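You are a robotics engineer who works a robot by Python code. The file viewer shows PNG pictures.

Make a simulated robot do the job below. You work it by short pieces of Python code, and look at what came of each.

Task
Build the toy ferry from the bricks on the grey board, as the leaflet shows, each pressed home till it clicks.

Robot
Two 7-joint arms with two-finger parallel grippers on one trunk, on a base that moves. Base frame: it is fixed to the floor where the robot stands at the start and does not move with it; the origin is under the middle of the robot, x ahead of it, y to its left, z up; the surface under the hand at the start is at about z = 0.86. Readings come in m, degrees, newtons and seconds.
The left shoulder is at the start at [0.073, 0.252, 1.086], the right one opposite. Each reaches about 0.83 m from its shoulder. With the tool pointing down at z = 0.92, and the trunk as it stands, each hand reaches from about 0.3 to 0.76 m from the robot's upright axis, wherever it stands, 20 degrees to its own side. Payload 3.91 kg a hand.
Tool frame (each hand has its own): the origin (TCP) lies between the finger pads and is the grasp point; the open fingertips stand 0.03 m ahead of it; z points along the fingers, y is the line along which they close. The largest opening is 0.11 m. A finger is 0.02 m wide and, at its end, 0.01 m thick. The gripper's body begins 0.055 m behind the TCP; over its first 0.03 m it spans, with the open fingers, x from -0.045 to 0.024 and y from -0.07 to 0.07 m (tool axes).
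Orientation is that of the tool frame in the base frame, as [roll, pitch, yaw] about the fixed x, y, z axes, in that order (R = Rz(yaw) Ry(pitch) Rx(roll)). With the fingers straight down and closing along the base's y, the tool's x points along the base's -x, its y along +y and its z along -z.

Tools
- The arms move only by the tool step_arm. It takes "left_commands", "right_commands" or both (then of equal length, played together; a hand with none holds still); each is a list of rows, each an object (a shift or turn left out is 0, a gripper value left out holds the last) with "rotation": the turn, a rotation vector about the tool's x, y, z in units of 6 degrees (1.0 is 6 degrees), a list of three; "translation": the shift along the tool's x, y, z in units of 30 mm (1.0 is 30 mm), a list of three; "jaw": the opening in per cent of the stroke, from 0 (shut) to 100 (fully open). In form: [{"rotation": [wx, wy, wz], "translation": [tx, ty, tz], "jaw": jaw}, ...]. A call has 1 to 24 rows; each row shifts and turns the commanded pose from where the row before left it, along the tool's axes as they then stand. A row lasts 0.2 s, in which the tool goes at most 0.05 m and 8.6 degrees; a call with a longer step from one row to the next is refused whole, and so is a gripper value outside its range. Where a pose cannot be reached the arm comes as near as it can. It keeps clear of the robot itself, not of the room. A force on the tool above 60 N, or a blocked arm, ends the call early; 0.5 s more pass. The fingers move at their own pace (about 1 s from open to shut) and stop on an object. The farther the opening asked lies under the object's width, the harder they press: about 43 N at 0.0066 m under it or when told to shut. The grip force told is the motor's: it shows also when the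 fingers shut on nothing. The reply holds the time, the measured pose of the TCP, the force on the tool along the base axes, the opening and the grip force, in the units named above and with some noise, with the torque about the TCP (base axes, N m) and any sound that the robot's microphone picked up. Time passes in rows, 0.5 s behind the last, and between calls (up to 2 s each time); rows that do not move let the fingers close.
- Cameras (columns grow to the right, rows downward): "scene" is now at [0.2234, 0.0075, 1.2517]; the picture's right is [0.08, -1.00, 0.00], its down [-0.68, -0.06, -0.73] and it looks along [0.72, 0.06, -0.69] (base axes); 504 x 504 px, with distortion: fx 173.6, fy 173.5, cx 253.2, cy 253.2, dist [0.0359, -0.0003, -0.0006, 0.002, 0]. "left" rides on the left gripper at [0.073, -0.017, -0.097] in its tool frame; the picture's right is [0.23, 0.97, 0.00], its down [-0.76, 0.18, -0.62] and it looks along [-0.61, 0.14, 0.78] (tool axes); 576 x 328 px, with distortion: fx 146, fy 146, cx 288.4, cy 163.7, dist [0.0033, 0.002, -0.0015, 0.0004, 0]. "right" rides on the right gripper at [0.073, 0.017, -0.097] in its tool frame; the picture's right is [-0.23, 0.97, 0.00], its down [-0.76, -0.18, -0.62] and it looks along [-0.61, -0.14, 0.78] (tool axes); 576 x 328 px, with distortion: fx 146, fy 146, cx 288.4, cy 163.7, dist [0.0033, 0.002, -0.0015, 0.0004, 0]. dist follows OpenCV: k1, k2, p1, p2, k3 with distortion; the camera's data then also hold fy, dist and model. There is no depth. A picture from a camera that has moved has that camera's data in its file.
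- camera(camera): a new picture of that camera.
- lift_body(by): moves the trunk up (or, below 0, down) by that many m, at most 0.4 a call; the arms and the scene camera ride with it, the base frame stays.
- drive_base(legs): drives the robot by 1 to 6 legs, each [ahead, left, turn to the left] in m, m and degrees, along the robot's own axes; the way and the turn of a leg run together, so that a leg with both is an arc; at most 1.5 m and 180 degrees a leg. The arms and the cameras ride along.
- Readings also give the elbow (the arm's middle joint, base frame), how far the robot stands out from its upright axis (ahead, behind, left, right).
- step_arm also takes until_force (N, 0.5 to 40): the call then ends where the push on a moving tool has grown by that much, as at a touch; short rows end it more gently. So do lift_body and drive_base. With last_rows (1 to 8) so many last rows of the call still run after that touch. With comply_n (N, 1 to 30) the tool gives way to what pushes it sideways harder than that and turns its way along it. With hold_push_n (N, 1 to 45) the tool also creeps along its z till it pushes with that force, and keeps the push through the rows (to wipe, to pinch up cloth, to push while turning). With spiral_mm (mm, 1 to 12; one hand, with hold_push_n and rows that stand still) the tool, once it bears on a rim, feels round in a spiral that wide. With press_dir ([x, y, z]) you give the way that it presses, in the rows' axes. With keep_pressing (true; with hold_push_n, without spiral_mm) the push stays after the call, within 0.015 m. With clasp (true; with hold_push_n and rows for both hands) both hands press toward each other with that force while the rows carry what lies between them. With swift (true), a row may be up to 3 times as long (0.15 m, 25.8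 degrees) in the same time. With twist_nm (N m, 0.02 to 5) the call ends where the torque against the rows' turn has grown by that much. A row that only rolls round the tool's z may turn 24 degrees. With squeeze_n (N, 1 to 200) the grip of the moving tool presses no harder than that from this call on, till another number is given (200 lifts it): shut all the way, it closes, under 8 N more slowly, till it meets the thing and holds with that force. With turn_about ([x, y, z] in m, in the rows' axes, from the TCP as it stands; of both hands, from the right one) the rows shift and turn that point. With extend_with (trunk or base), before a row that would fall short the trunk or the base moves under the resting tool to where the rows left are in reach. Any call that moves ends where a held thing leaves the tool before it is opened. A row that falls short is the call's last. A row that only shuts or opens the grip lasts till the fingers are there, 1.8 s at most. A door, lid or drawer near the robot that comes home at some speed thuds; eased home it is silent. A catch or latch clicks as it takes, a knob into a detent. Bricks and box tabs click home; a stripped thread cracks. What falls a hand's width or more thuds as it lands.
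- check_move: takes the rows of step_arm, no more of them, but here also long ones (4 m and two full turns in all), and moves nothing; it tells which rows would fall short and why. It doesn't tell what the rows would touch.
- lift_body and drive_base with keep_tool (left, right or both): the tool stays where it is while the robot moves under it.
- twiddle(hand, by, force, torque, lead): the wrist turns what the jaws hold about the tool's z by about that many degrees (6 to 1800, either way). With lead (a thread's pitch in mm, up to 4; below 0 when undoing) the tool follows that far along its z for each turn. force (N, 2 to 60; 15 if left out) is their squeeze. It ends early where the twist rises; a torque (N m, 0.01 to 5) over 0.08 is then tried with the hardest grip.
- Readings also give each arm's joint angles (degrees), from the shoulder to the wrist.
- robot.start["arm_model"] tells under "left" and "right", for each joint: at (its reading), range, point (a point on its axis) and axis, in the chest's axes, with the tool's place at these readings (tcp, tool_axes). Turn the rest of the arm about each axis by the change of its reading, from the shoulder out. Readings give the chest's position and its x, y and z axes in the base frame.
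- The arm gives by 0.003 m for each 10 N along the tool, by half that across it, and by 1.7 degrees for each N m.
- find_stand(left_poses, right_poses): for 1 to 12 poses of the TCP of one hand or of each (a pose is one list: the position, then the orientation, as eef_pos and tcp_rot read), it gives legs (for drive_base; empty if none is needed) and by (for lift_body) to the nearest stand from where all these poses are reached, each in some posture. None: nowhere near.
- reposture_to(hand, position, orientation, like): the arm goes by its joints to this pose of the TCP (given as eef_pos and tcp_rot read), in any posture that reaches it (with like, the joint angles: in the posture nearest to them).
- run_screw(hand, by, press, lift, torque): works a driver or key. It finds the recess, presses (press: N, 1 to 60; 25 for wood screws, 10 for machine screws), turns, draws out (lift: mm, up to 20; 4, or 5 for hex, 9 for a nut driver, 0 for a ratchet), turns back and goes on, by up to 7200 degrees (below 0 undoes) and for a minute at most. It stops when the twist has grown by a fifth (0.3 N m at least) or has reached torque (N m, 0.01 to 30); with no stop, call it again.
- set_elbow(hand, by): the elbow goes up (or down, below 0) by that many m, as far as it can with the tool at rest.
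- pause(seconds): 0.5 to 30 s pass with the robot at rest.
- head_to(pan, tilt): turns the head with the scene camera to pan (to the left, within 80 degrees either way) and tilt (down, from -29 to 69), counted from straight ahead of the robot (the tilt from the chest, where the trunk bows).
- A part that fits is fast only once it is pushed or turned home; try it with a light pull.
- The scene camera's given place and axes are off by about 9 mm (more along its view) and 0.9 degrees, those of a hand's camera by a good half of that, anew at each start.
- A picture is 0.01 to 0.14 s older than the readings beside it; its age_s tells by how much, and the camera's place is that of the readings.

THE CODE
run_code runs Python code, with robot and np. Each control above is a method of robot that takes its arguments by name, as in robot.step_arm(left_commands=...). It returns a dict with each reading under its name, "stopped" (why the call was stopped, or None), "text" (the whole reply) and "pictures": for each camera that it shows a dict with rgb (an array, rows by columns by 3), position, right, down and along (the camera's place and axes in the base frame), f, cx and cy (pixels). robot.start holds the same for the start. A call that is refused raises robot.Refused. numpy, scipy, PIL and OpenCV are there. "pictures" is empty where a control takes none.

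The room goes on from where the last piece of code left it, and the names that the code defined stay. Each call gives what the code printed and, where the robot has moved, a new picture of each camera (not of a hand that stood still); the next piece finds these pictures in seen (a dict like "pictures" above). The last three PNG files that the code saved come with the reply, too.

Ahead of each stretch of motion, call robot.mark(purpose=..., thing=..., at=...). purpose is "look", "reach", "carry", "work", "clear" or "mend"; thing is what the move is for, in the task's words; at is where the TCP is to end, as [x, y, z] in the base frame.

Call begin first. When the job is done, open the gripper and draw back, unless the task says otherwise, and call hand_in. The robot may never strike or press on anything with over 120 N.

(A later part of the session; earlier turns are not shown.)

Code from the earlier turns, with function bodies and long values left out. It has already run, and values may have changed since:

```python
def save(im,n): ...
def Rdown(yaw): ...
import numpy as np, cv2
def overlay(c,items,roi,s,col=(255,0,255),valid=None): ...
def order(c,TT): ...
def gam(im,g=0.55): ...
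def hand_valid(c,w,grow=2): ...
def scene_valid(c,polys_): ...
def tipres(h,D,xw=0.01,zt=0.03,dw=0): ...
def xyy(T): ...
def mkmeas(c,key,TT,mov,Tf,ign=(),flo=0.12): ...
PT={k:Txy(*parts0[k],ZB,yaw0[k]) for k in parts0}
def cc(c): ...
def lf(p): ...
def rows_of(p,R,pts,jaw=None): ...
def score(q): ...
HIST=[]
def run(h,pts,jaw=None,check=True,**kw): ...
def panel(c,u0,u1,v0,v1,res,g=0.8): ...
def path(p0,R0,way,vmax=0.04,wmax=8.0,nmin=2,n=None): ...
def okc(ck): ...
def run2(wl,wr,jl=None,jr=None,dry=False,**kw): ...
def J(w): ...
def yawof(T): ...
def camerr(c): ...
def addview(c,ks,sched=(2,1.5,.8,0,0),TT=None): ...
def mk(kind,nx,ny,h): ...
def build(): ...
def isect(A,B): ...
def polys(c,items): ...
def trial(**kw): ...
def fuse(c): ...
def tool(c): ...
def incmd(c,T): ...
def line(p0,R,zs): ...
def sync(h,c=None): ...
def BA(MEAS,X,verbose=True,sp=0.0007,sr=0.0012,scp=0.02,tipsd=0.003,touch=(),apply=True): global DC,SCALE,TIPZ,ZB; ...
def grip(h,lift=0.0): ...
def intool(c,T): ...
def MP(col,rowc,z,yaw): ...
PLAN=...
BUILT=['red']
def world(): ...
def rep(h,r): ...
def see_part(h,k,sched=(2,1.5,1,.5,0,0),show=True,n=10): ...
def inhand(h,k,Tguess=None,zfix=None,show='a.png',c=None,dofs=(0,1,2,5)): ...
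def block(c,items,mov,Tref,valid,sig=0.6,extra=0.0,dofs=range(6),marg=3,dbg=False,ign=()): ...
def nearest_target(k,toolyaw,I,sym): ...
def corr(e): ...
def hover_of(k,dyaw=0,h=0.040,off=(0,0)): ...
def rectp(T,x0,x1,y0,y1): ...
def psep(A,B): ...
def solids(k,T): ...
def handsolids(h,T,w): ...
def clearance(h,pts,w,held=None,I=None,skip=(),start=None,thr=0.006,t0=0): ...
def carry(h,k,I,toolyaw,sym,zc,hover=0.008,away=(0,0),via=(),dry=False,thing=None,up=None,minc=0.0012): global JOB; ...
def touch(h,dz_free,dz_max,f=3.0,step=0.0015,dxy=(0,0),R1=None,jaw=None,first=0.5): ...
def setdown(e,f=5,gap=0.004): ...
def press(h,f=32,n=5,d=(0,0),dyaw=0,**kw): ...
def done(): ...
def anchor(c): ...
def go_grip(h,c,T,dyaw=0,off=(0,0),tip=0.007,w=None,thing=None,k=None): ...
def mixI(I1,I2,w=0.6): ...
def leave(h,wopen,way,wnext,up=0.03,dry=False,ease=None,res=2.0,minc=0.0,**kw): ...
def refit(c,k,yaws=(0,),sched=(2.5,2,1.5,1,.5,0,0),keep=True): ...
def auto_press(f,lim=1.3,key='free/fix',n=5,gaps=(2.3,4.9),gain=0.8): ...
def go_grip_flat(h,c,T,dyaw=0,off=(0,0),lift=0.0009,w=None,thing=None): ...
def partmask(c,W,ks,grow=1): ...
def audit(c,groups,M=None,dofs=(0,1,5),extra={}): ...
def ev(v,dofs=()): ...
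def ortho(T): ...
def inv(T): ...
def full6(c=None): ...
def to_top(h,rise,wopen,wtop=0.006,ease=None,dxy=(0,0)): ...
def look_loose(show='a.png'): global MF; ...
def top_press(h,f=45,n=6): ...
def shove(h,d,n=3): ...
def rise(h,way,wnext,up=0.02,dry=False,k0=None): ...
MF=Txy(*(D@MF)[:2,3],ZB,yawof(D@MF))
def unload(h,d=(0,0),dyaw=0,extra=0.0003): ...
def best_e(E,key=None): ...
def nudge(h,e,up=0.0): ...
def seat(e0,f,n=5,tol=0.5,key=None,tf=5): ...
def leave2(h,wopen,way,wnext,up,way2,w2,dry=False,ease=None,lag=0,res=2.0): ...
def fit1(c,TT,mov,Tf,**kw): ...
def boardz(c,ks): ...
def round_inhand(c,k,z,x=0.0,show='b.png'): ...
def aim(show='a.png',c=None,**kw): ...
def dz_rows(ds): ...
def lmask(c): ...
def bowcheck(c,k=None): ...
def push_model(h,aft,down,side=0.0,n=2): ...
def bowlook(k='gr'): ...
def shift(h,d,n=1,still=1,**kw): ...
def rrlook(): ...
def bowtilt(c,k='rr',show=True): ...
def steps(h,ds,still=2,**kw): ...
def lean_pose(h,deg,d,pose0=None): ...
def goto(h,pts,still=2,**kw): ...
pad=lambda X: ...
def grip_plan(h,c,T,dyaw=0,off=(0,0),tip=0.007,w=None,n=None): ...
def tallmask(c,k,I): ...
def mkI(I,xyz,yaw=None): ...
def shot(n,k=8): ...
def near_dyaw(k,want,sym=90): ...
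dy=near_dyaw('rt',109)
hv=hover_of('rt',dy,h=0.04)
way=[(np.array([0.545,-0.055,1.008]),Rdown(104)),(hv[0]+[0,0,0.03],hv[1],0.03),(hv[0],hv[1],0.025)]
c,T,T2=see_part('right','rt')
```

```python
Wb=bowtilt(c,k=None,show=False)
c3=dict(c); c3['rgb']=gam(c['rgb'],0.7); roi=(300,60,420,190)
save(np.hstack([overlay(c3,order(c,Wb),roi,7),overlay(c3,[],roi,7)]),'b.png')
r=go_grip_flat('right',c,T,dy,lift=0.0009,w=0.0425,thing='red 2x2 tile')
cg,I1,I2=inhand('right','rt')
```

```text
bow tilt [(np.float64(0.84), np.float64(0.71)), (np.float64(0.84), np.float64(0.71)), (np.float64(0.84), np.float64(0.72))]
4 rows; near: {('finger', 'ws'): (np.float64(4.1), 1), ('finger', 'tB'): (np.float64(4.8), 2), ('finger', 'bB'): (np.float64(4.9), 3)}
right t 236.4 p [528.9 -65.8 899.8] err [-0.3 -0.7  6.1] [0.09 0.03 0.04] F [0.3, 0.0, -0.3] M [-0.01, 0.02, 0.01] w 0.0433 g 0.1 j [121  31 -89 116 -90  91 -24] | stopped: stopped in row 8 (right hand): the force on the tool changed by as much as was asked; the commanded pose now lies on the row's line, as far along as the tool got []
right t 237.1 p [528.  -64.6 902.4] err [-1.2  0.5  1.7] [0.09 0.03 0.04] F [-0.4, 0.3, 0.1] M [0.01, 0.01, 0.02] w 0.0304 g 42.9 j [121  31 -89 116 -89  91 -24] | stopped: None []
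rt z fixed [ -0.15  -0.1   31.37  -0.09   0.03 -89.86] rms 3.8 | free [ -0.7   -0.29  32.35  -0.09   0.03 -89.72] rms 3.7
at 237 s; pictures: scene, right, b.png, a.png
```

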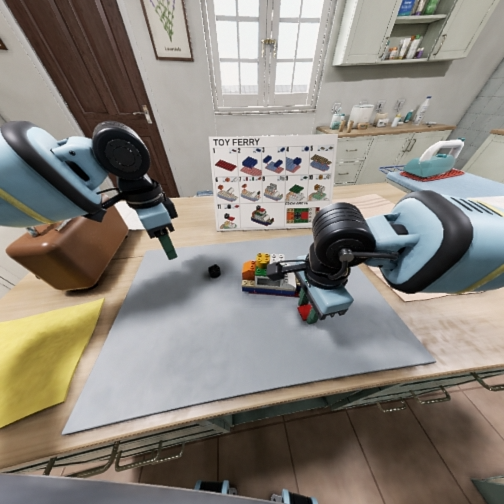

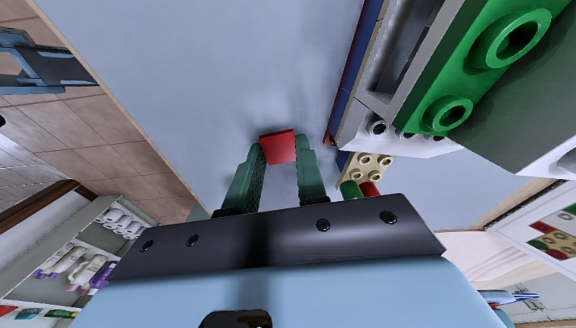

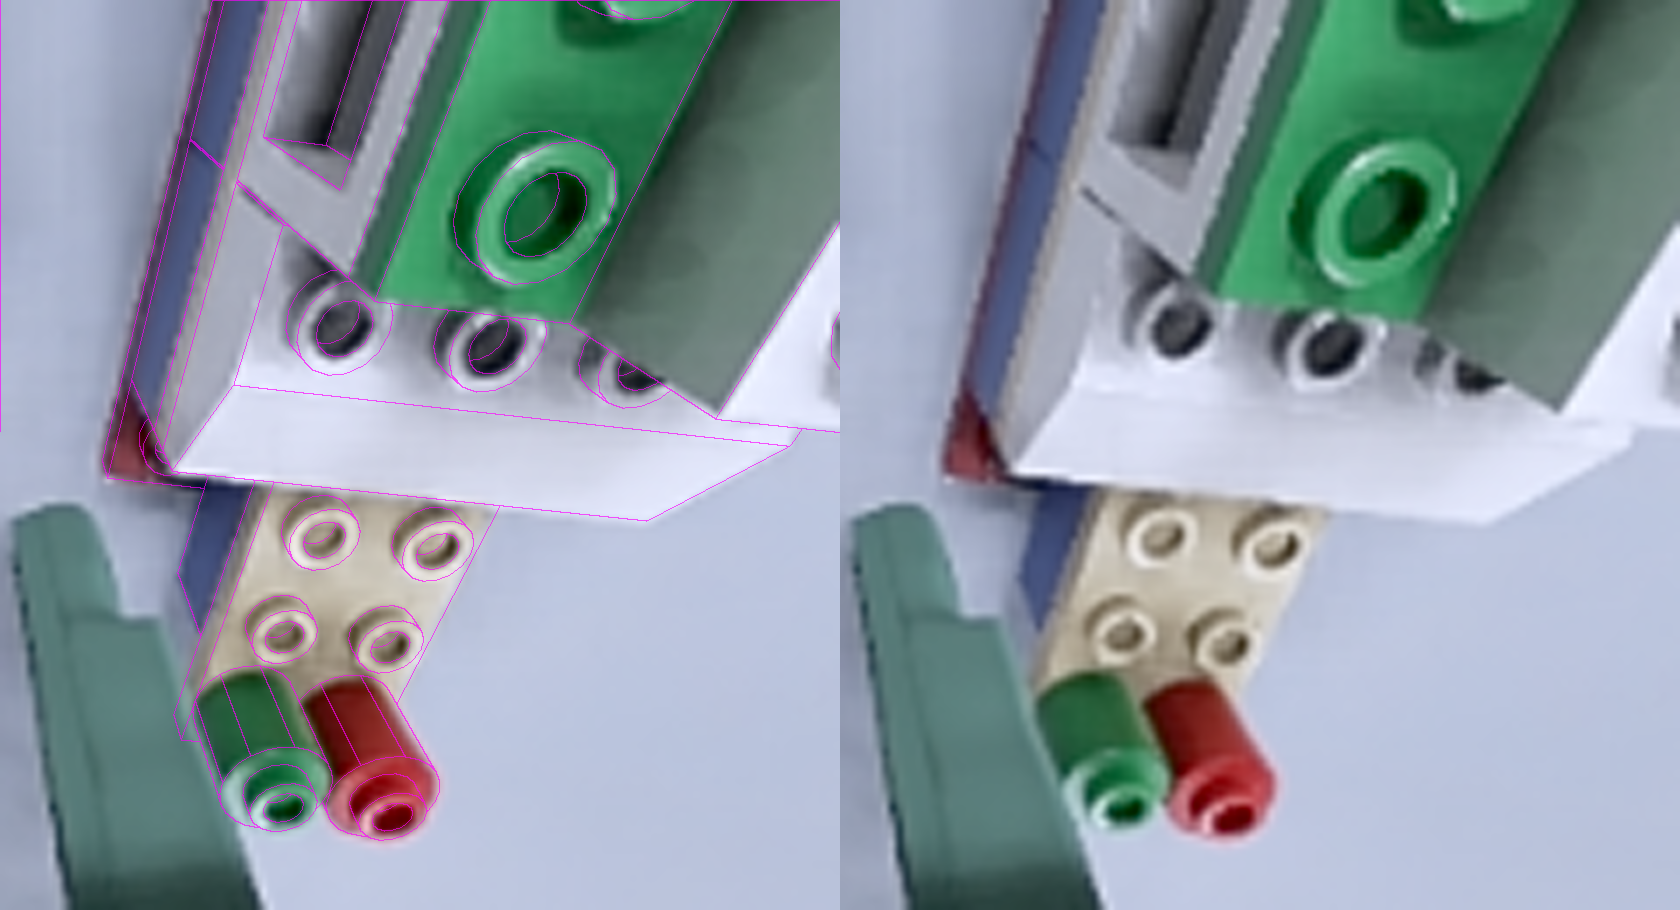

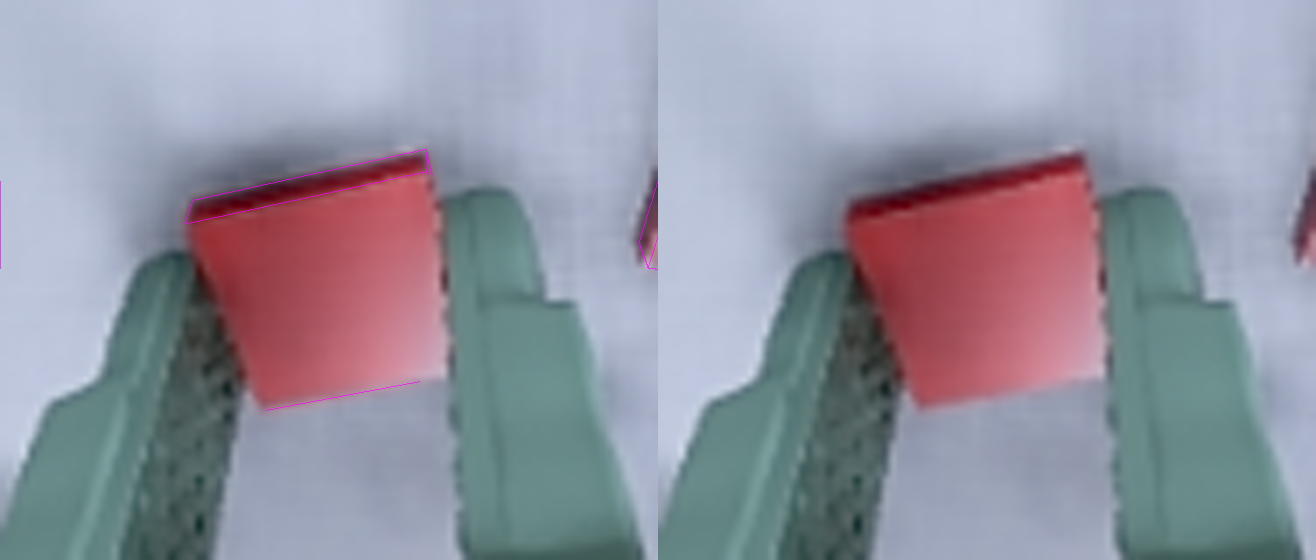

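```python
anchor(cg); I=mkI(I1,(-0.1,-0.03,31.2),-89.95)
via=[(np.array([0.55,-0.043,1.008]),Rdown(101))]
r=carry('right','rt',I,89,90,0.116,hover=0.008,away=(0.0005,0),via=via,thing='red 2x2 tile',up=0.05,minc=0.002)
E=aim()
```

```text
8 rows; near: {('part', 'yr'): (np.float64(4.0), 7), ('part', 'w22'): (np.float64(4.0), 7), ('tip', 'w22'): (np.float64(5.2), 7)}
right t 239.1 p [ 600.4    7.3 1003.8] err [-0.5  0.1 -1.4] [-0.39  0.04  0.26] F [0.5, 0.3, 0.6] M [0.02, -0.02, 0.01] w 0.0304 g 43.3 j [131  15 -85  89 -80  98 -14] | stopped: None []
model moved [-1.63 -0.48  0.   -0.12] free z [-0.16 -0.17 -0.97  0.04] ex 0.86 | part [ -0.21  -0.43  31.2   -0.09   0.03 -90.24] [ -0.92  -0.63  32.52 -90.1 ] ex 0.95
   fix/fix target minus part [-0.61 -0.07 -6.88 -0.07]
   free/fix target minus part [-0.77 -0.24 -7.85 -0.03]
   free/free target minus part [-0.56  0.48 -6.54 -0.16]
at 239 s; pictures: scene, right, a.png
```

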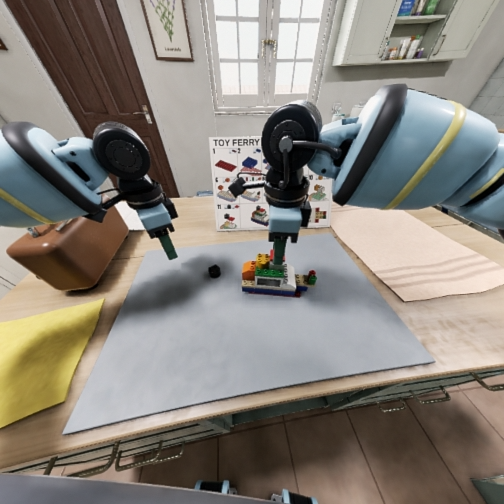

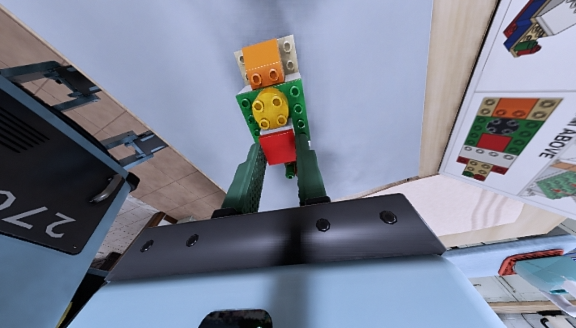

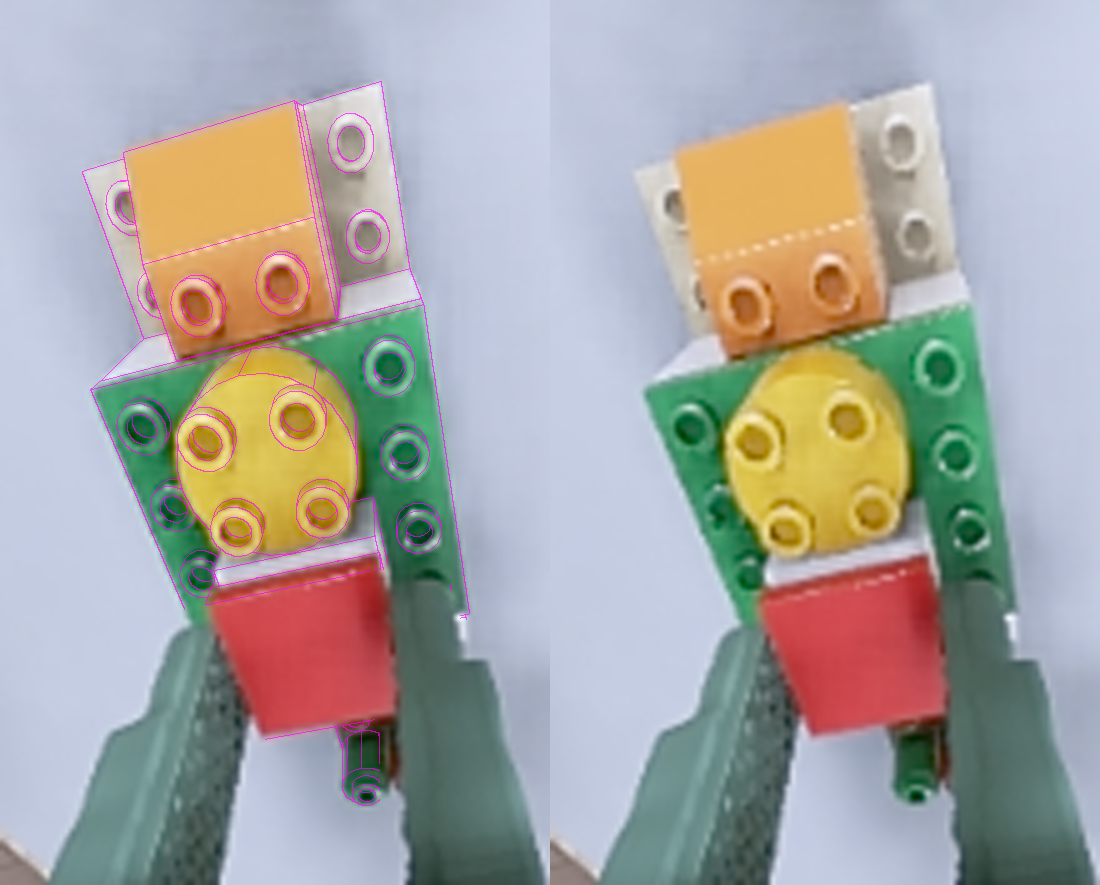

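```python
_aim1=aim
def aim(show='a.png',c=None,**kw):
    if JOB['k']=='rt': kw['fit_part']=False
    return _aim1(show=show,c=c,**kw)
JOB['I']=mkI(JOB['I'],(-0.18,-0.03,31.2),-89.95)
E=aim(c=JOB['c'],show=None); e=E['free/fix'].copy(); e[:2]=0.75*e[:2]+0.25*E['fix/fix'][:2]
ok=seat(e,21,n=5)
```

```text
model moved [ 0.   -0.    0.    0.01] free z [-0.16 -0.17 -0.95  0.03] ex 0.86 | part [ -0.18  -0.03  31.2   -0.09   0.03 -89.95] [ -0.18  -0.03  31.2  -89.95] ex 0.00
   fix/fix target minus part [-1.01 -0.09 -6.88 -0.35]
   free/fix target minus part [-1.16 -0.26 -7.83 -0.32]
   free/free target minus part [-1.16 -0.26 -7.83 -0.32]
right t 240.8 p [600.    6.5 998.7] err [ 0.3 -0.4  0. ] [-0.39  0.04  0.28] F [-0.3, 0.0, -0.6] M [0.0, 0.0, 0.02] w 0.0304 g 42.8 j [131  15 -85  90 -80  98 -13] | stopped: stopped in row 6 (right hand): the force on the tool changed by as much as was asked; the commanded pose now lies on the row's line, as far along as the tool got []
over seat by 3.1
model moved [ 1.25 -0.29  0.   -0.08] free z [-0.19 -0.18 -1.06  0.  ] ex 0.85 | part [ -0.18  -0.03  31.2   -0.09   0.03 -89.95] [ -0.18  -0.03  31.2  -89.95] ex 0.00
   fix/fix target minus part [ 0.09  0.52 -2.13 -0.08]
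   free/fix target minus part [-0.1   0.34 -3.19 -0.08]
   free/free target minus part [-0.1   0.34 -3.19 -0.08]
right t 242.0 p [600.4   6.8 996.9] err [ 0.7 -0.1 -2.4] [-0.2  -0.26  0.18] F [0.8, -1.7, 21.2] M [-0.17, 0.03, 0.0] w 0.0304 g 43.1 j [130  15 -85  90 -81  97 -13] | stopped: None ['heard: click']
over seat by 1.1
model moved [-0.33  0.19  0.   -0.14] free z [-0.01 -0.02 -0.11  0.  ] ex 0.84 | part [ -0.18  -0.03  31.2   -0.09   0.03 -89.95] [ -0.18  -0.03  31.2  -89.95] ex 0.00
   fix/fix target minus part [-0.16  0.32 -0.18 -0.12]
   free/fix target minus part [-0.17  0.3  -0.3  -0.12]
   free/free target minus part [-0.17  0.3  -0.3  -0.12]
CLICK
at 242 s; pictures: scene, right, a.png
```

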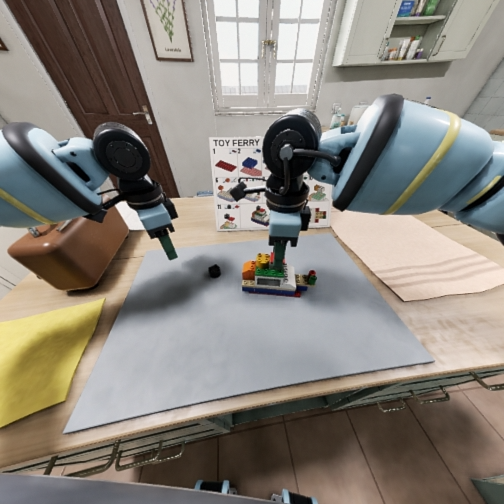

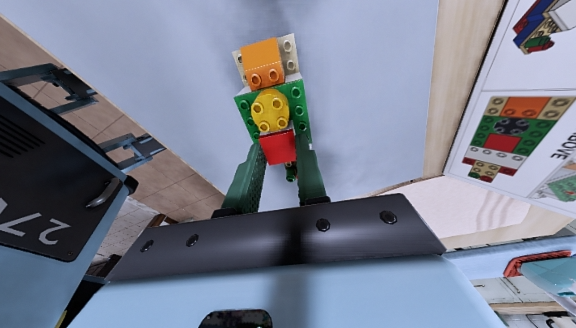

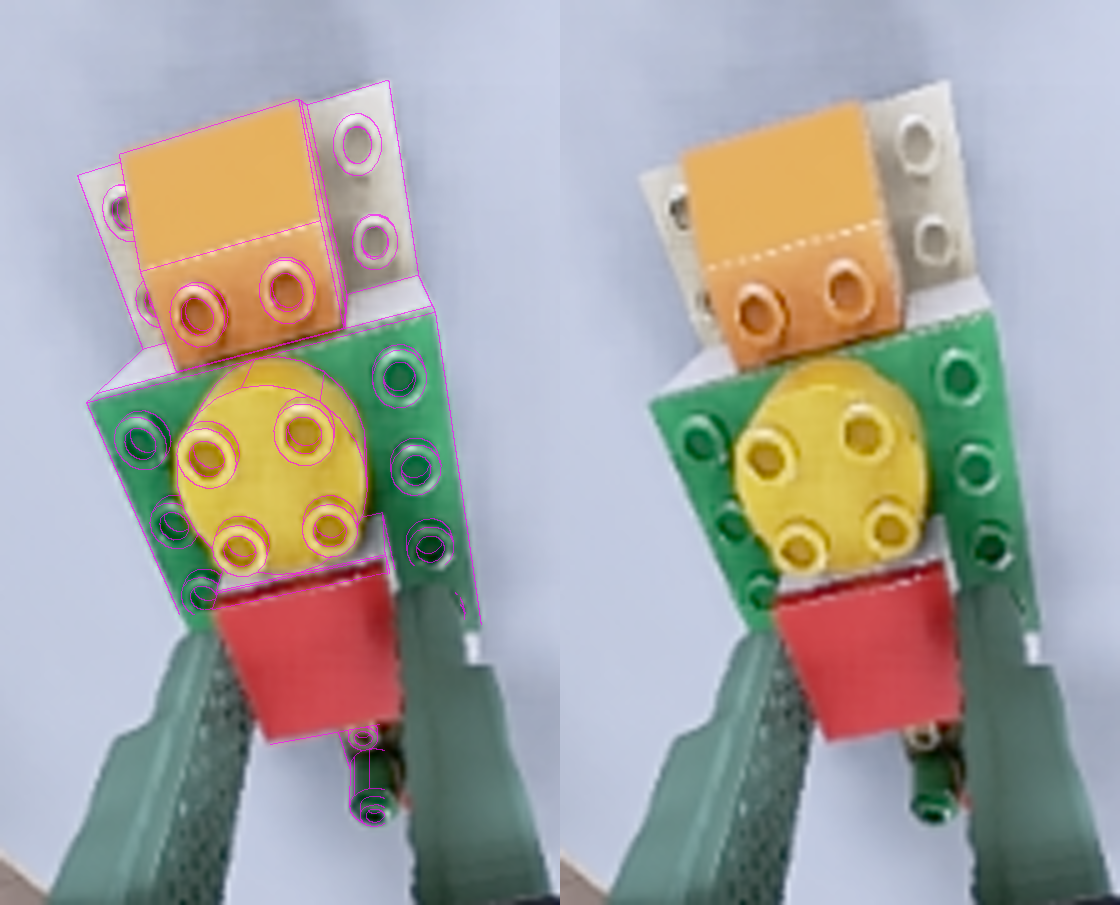

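```python
done()
dy=near_dyaw('kr',130); hv=hover_of('kr',dy,h=0.04); print(hv[0],yawof(PT['kr'])+dy)
restR=(np.array([0.50,-0.22,1.04]),Rdown(89))
way=[(np.array([0.575,-0.07,1.035]),Rdown(89)),restR]
leave2('right',0.044,way,0.05,0.02,[(hv[0],hv[1],0.03)],0.05,dry=True,lag=3)
robot.mark(purpose='reach',thing='black round 2x2 brick',at=hv[0].tolist())
r=leave2('right',0.044,way,0.05,0.02,[(hv[0],hv[1],0.03)],0.05,lag=3)
c,T,T2=see_part('left','kr',n=20)
```

```text
[0.6255 0.1692 0.9396] 130.37852020671542
9 rows; near: {} {}
12 every row is in reach
9 rows; near: {} {}
right t 245.1 p [ 502.3 -218.5 1039.5] err [ 2.3  1.5 -0.5] [-0.19  0.4   0.1 ] F [0.4, 1.1, 0.4] M [-0.01, 0.02, -0.01] w 0.0497 g 0.1 j [133  57 -77 123 -71 106 -19] | stopped: None ['heard: pop']
left t 245.1 p [624.1 169.4 939.4] err [-1.4  0.2 -0.2] [ 0.19 -0.23 -0.28] F [-0.2, 0.4, 0.3] M [-0.05, -0.01, -0.01] w 0.0497 g 0.0 j [120  32 -81  98  90 -99  16] | stopped: None ['heard: pop']
kr moved [-0.8  1.   0.  -0.6] free z [ 1.  -1.  -2.5  0.1] rms 3.9 3.9 in tool [  0.22   0.3   69.38  -0.26   0.01 179.59] cmd err [-1.1  0.4 -0.2]
at 245 s; pictures: scene, right, left, a.png
```

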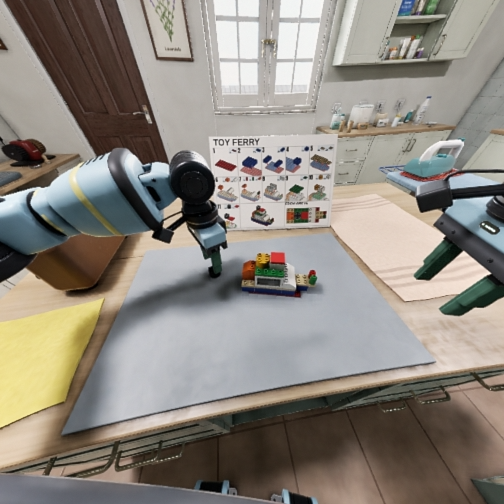

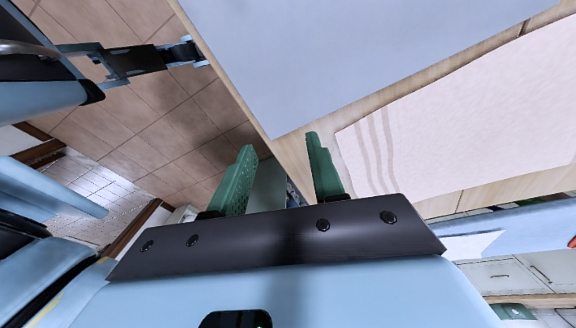

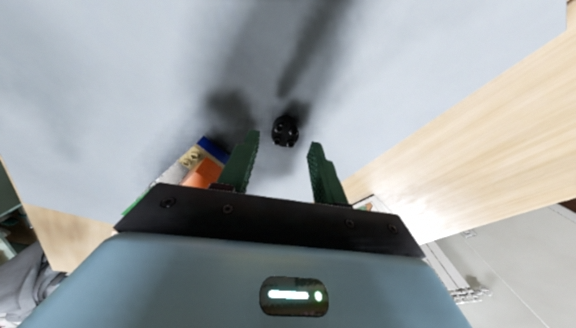

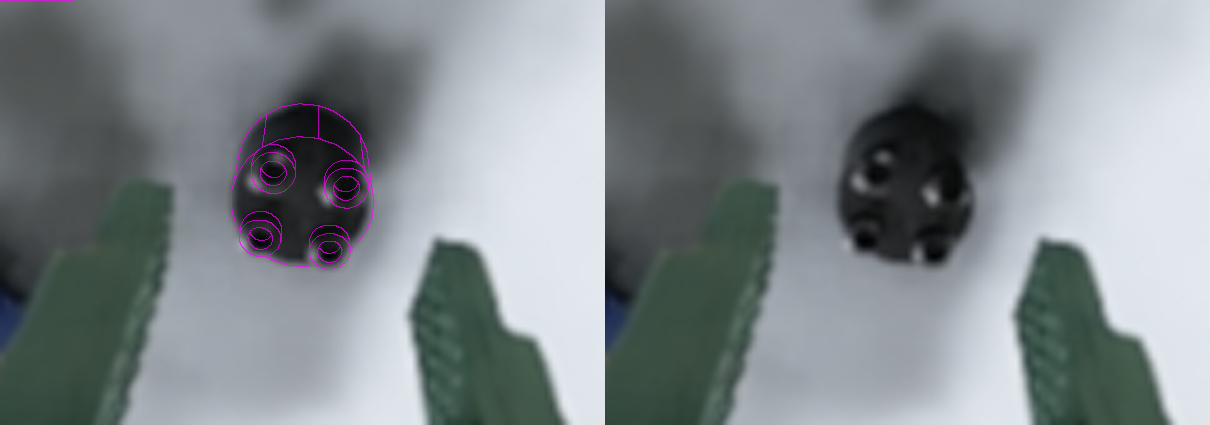

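```python
print(HIST[-1][1][-300:])
cs=shot('scene',40); W=world()
D,b=fit1(cs,W,BUILT,MF,sched=(4,3,2,1.5,1,.5,0)); M=D@MF; W.update({q:M@PLAN[q] for q in BUILT}); print(np.round(xyy(M),1),b['ex'])
D,b=fit1(cs,W,BUILT,M,dofs=range(6),sched=(.5,0,0,0)); M=D@M; W.update({q:M@PLAN[q] for q in BUILT}); print(np.round(xyy(M),1),b['ex'])
roi=(236,246,324,304); c3=dict(cs); c3['rgb']=gam(cs['rgb'],0.85)
save(overlay(c3,order(cs,W),roi,16),'a.png'); save(overlay(c3,[],roi,16),'b.png')
```

```text
0]
trunk travel left (down, up): [-0.35, 0.164]
robot x, y, heading: [0.0984, 0.0282, -0.2]
stands out: [0.583, 0.306, 0.473, 0.582]
chest position: [0.1557, 0.0301, 1.0951]
chest axes: [[0.8587, 0.0, -0.5124], [-0.0001, 1.0, -0.0001], [0.5124, 0.0001, 0.8587]]
head pan, tilt: [4.7, 43.4]
heard: pop
[602.   7. 870. -91.] 0.888883626165734
[603.8   5.8 867.  -91.7] 0.8973910426461742
at 245 s; pictures: a.png, b.png
```

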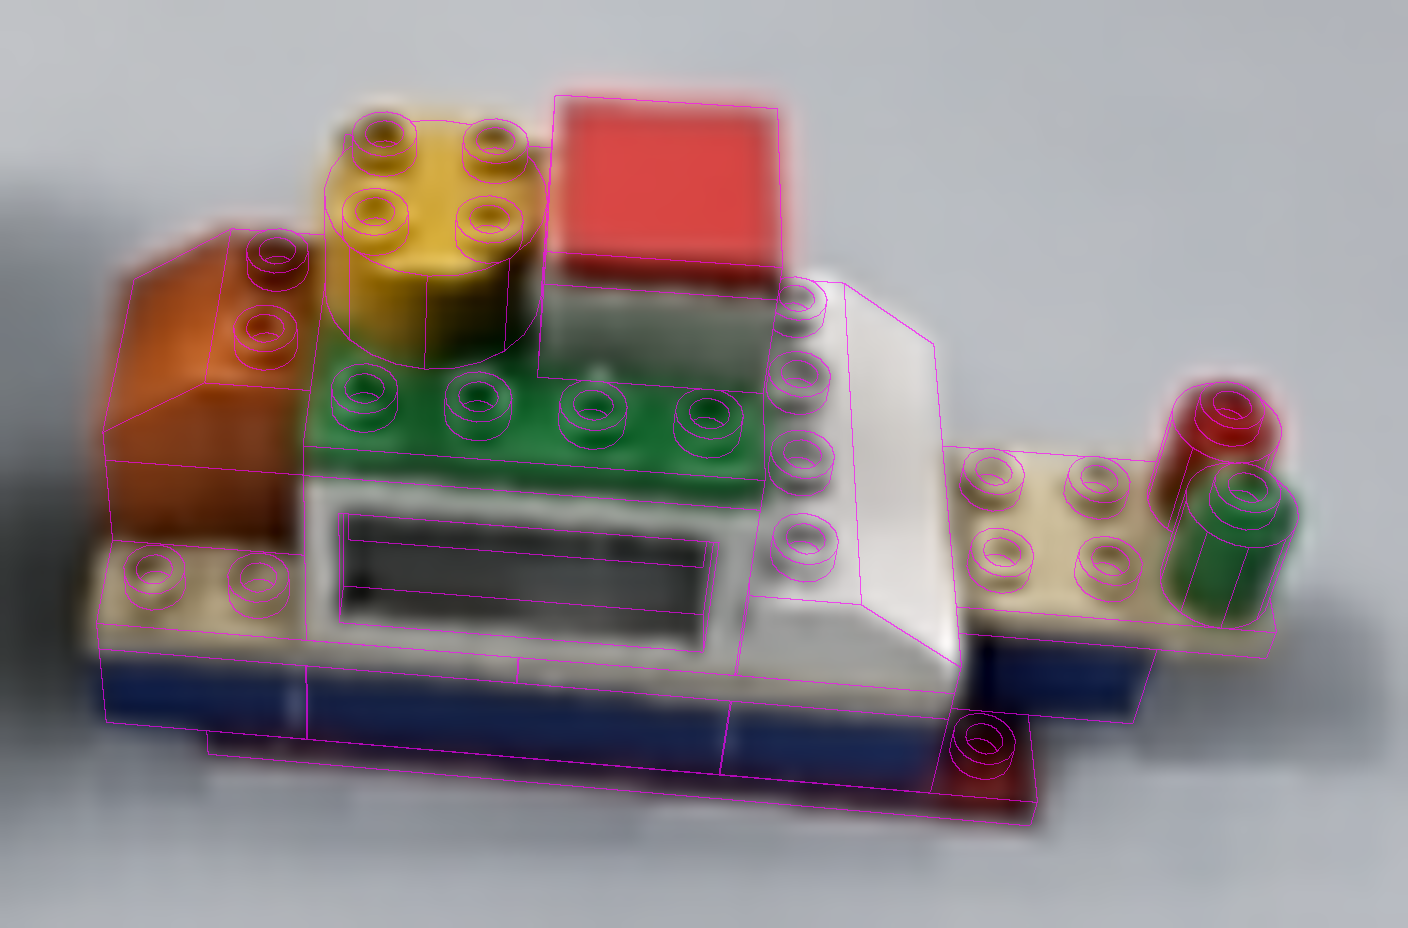

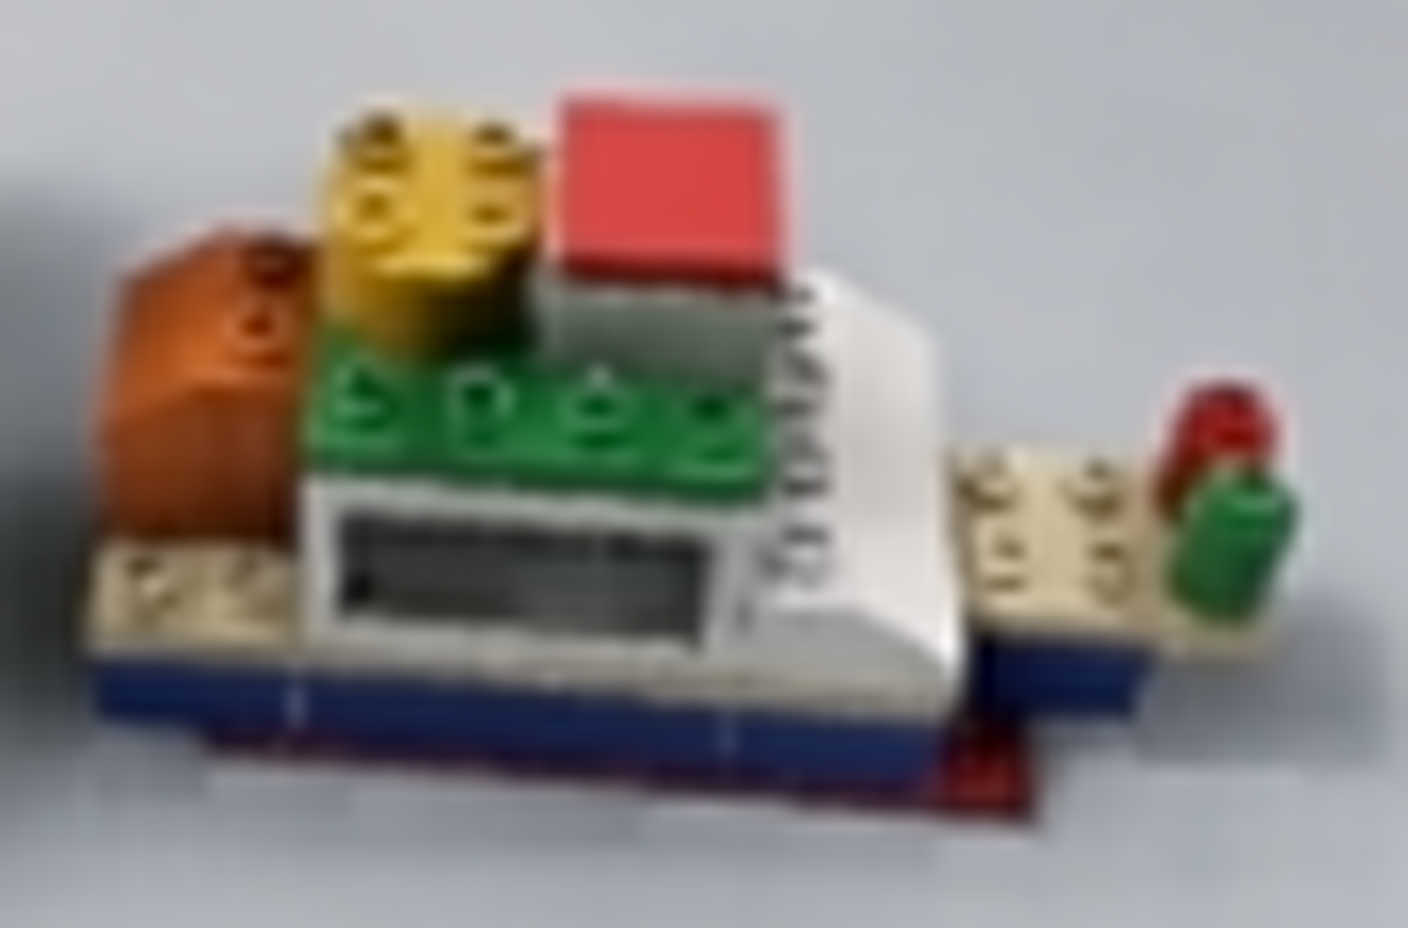

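```python
r=go_grip('left',c,T,dy,tip=0.008,w=0.046,thing='black round 2x2 brick')
cg,I1,I2=inhand('left','kr',c=shot('left',25)); print('by hover fit',intool(cg,T))
cg2=tallmask(cg,'kr',I1); cg2['rgb']=gam(cg2['rgb'],0.55); _,I3,I4=inhand('left','kr',c=cg2,Tguess=I1,show='b.png')
```

```text
4 rows; near: {}
left t 246.7 p [623.2 169.8 907.4] err [-1.5 -0.4 -0.2] [ 0.19 -0.23 -0.11] F [0.6, -0.8, 0.2] M [0.0, -0.01, 0.03] w 0.0302 g 42.9 j [116  32 -82  98  87 -96  15] | stopped: None []
kr z fixed [  -1.67    0.18   37.45   -0.33    0.05 -179.12] rms 5.0 | free [  -0.84    0.05   36.27   -0.33    0.05 -179.26] rms 4.9
by hover fit [  -0.89    1.17   37.46   -0.33    0.05 -179.88]
kr z fixed [  -1.5     0.18   37.45   -0.33    0.05 -179.18] rms 5.7 | free [  -0.36   -0.03   35.75   -0.33    0.05 -179.11] rms 5.7
at 247 s; pictures: scene, left, a.png, b.png
```

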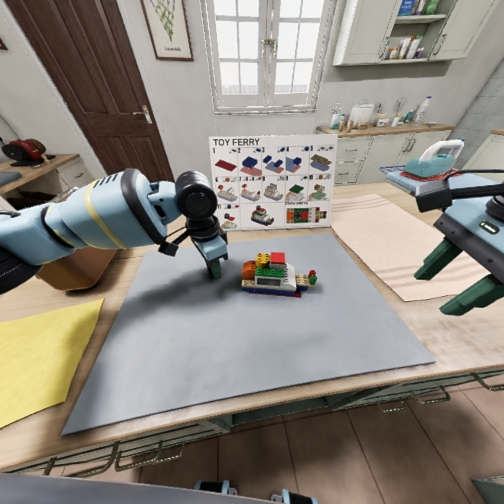

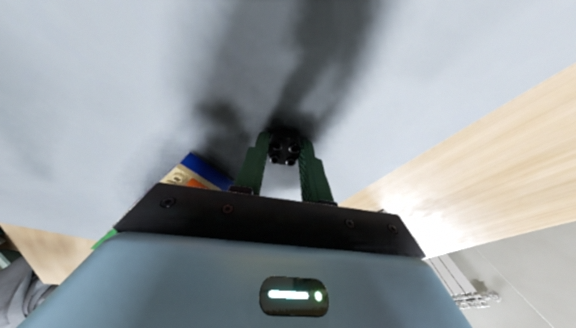

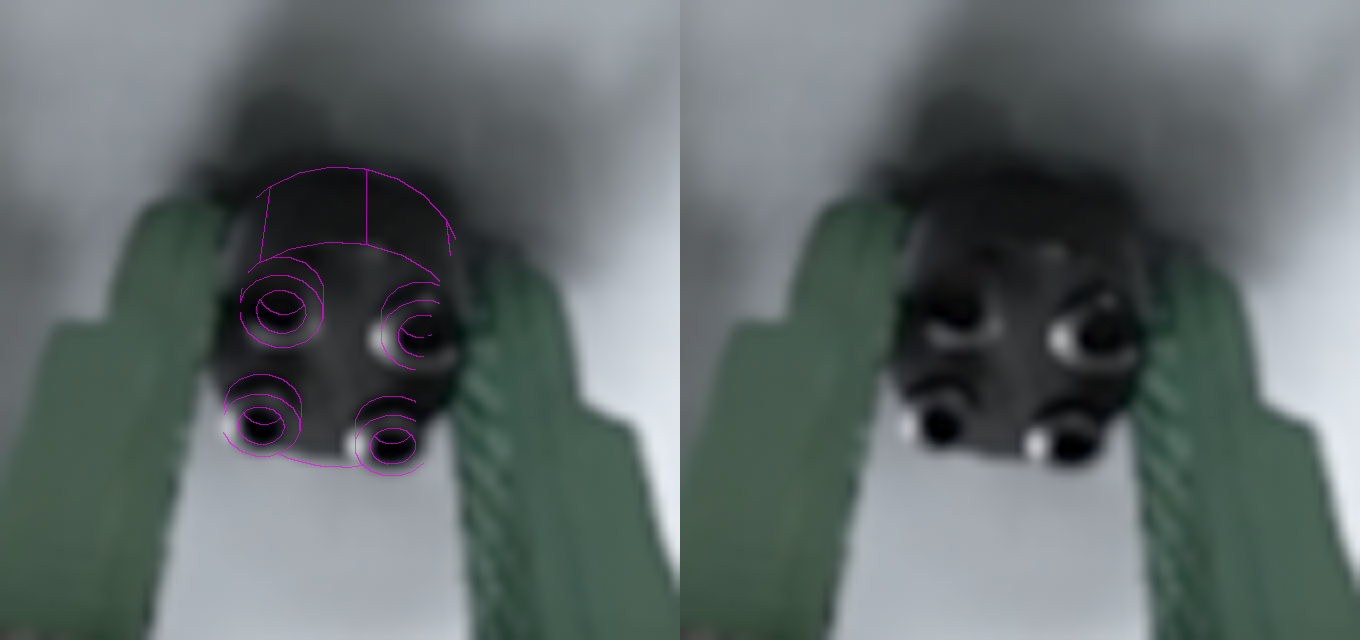

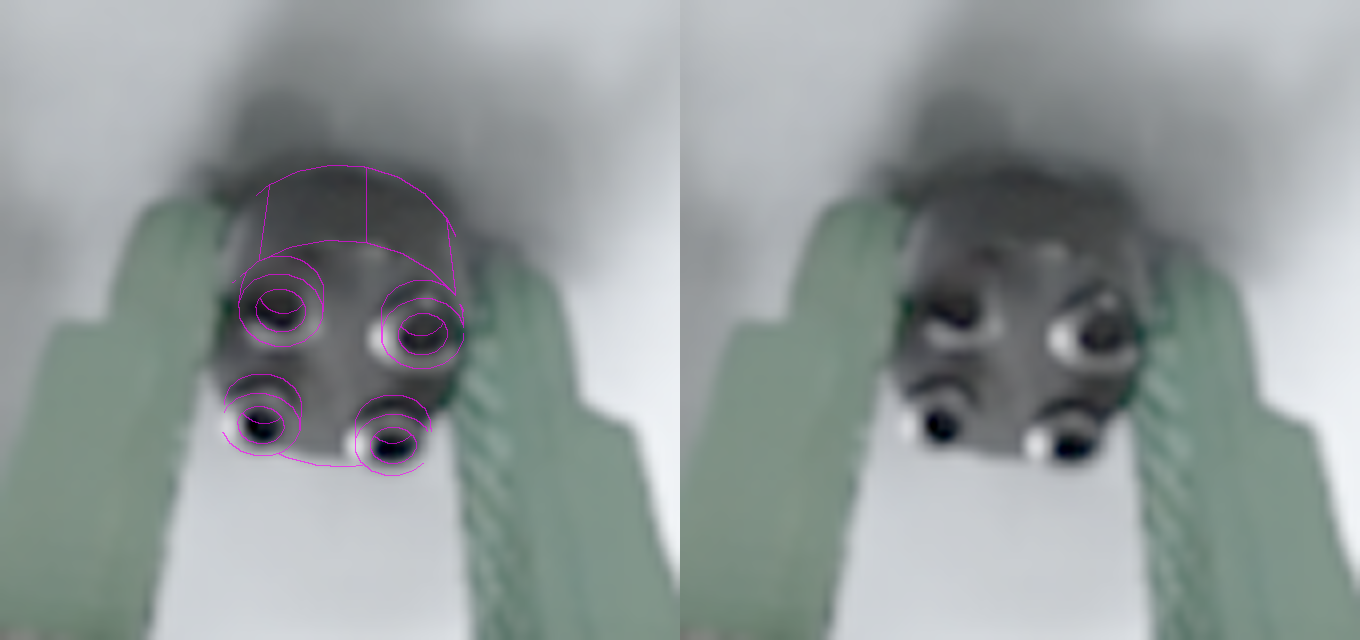

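```python
anchor(cg); I=mkI(I1,(-1.25,0.08,36.9),-179.3)
via=[(np.array([0.612,0.115,1.012]),Rdown(108))]
r=carry('left','kr',I,89,90,0.116,hover=0.008,away=(-0.002,0),via=via,thing='black round 2x2 brick',up=0.04,minc=0.0015)
E=aim(c=shot('left',25))
```

```text
9 rows; near: {('part', 'rt'): (np.float64(2.3), 8), ('part', 'yr'): (np.float64(4.0), 8), ('part', 'w22'): (np.float64(5.6), 8)}
left t 249.0 p [ 602.6   44.  1011.9] err [2.  1.7 1. ] [-0.45  0.04 -0.15] F [0.2, -0.5, -0.8] M [0.03, -0.01, 0.01] w 0.0302 g 42.4 j [ 129   13  -80   88   97 -101  -16] | stopped: None []
model moved [-0.02 -0.65  0.   -0.25] free z [-0.02  0.42  1.03  0.03] ex 0.80 | part [ -1.28  -0.47  36.9   -0.33   0.05 179.68] [ -3.22   0.02  39.99 179.77] ex 0.78
   fix/fix target minus part [-1.97 -3.9  -9.38  0.89]
   free/fix target minus part [-2.01 -3.48 -8.35  0.93]
   free/free target minus part [-2.45 -1.5  -5.28  0.84]
at 249 s; pictures: scene, left, a.png
```

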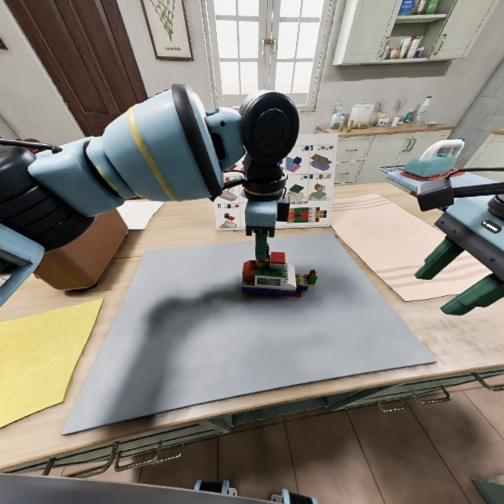

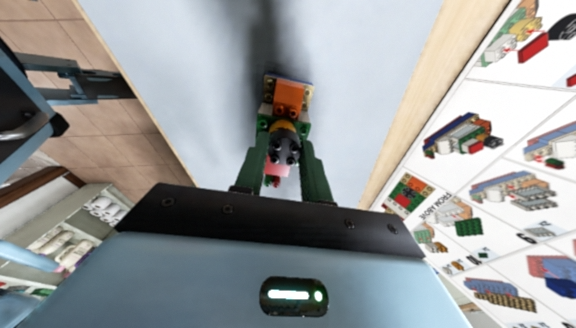

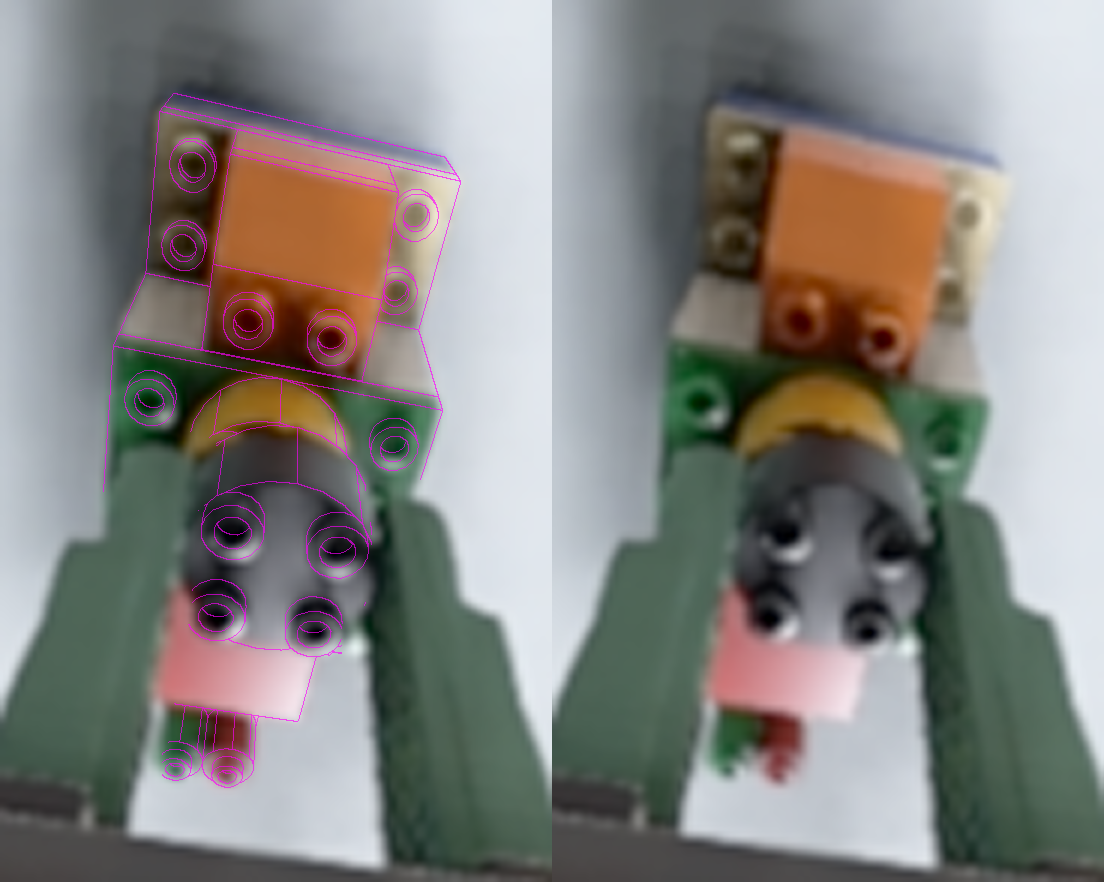

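```python
def aim(show='a.png',c=None,**kw):
    if JOB['k'] in('rt','kr'): kw['fit_part']=False
    return _aim1(show=show,c=c,**kw)
print(intool(JOB['c'],tool(JOB['c'])@JOB['I']))
JOB['I']=mkI(JOB['I'],(-1.53,-0.1,37.3),-179.85)
E=aim(c=JOB['c'])
ex={'kr':tool(JOB['c'])@JOB['I']}
audit(JOB['c'],['rt','yr','gp',['gr','rr']],dofs=(0,1),extra=ex)
```

```text
[  -1.25    0.08   36.9    -0.33    0.05 -179.3 ]
model moved [0.03 0.01 0.   0.03] free z [-0.03  0.41  1.05  0.02] ex 0.80 | part [  -1.53   -0.1    37.3    -0.33    0.05 -179.85] [  -1.53   -0.1    37.3  -179.85] ex 0.00
   fix/fix target minus part [-2.32 -3.63 -8.98  0.45]
   free/fix target minus part [-2.36 -3.22 -7.93  0.47]
   free/free target minus part [-2.36 -3.22 -7.93  0.47]
['rt'] not seen
['yr'] not seen
['gp'] off plan (model axes) mm [-0.19  0.2   0.  ] deg [0. 0. 0.] ex 0.76 last [-0.   -0.02]
['gr', 'rr'] not seen
at 249 s; pictures: a.png
```

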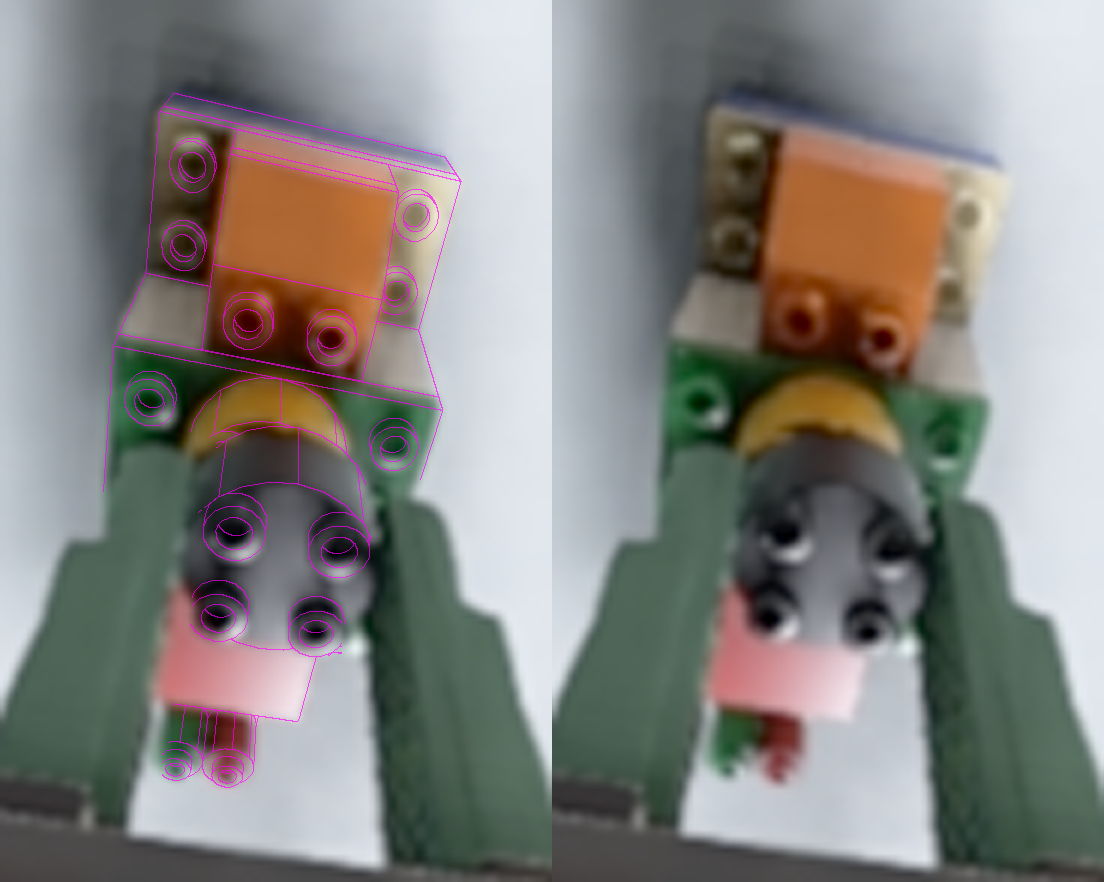

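```python
ok=seat([-2.3,-3.05,-8.2,0.45],21,n=5)
```

```text
left t 251.0 p [ 601.    40.6 1006.3] err [2.7 1.3 0. ] [-0.45  0.04  0.  ] F [0.4, -0.7, 0.2] M [0.03, 0.0, -0.01] w 0.0302 g 42.8 j [ 128   13  -80   88   97 -101  -15] | stopped: stopped in row 8 (left hand): the force on the tool changed by as much as was asked; the commanded pose now lies on the row's line, as far along as the tool got []
over seat by 1.8
model moved [-0.37  0.57  0.    0.12] free z [0.01 0.05 0.12 0.02] ex 0.80 | part [  -1.53   -0.1    37.3    -0.33    0.05 -179.85] [  -1.53   -0.1    37.3  -179.85] ex 0.00
   fix/fix target minus part [-0.08  0.09 -2.6  -0.02]
   free/fix target minus part [-0.08  0.15 -2.48 -0.  ]
   free/free target minus part [-0.08  0.15 -2.48 -0.  ]
left t 252.1 p [ 598.9   40.1 1003.5] err [ 0.6  0.8 -2.4] [-0.56 -0.26  0.  ] F [1.4, 1.8, 20.4] M [0.08, 0.05, -0.02] w 0.0302 g 42.6 j [ 128   13  -80   88   96 -101  -15] | stopped: None ['heard: click']
over seat by -0.9
model moved [-0.33 -0.72  0.   -0.  ] free z [-0.02  0.14  0.34 -0.01] ex 0.79 | part [  -1.53   -0.1    37.3    -0.33    0.05 -179.85] [  -1.53   -0.1    37.3  -179.85] ex 0.00
   fix/fix target minus part [-0.08  0.08  0.13 -0.03]
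   free/fix target minus part [-0.09  0.22  0.47 -0.04]
   free/free target minus part [-0.09  0.22  0.47 -0.04]
CLICK
at 252 s; pictures: scene, left, a.png
```

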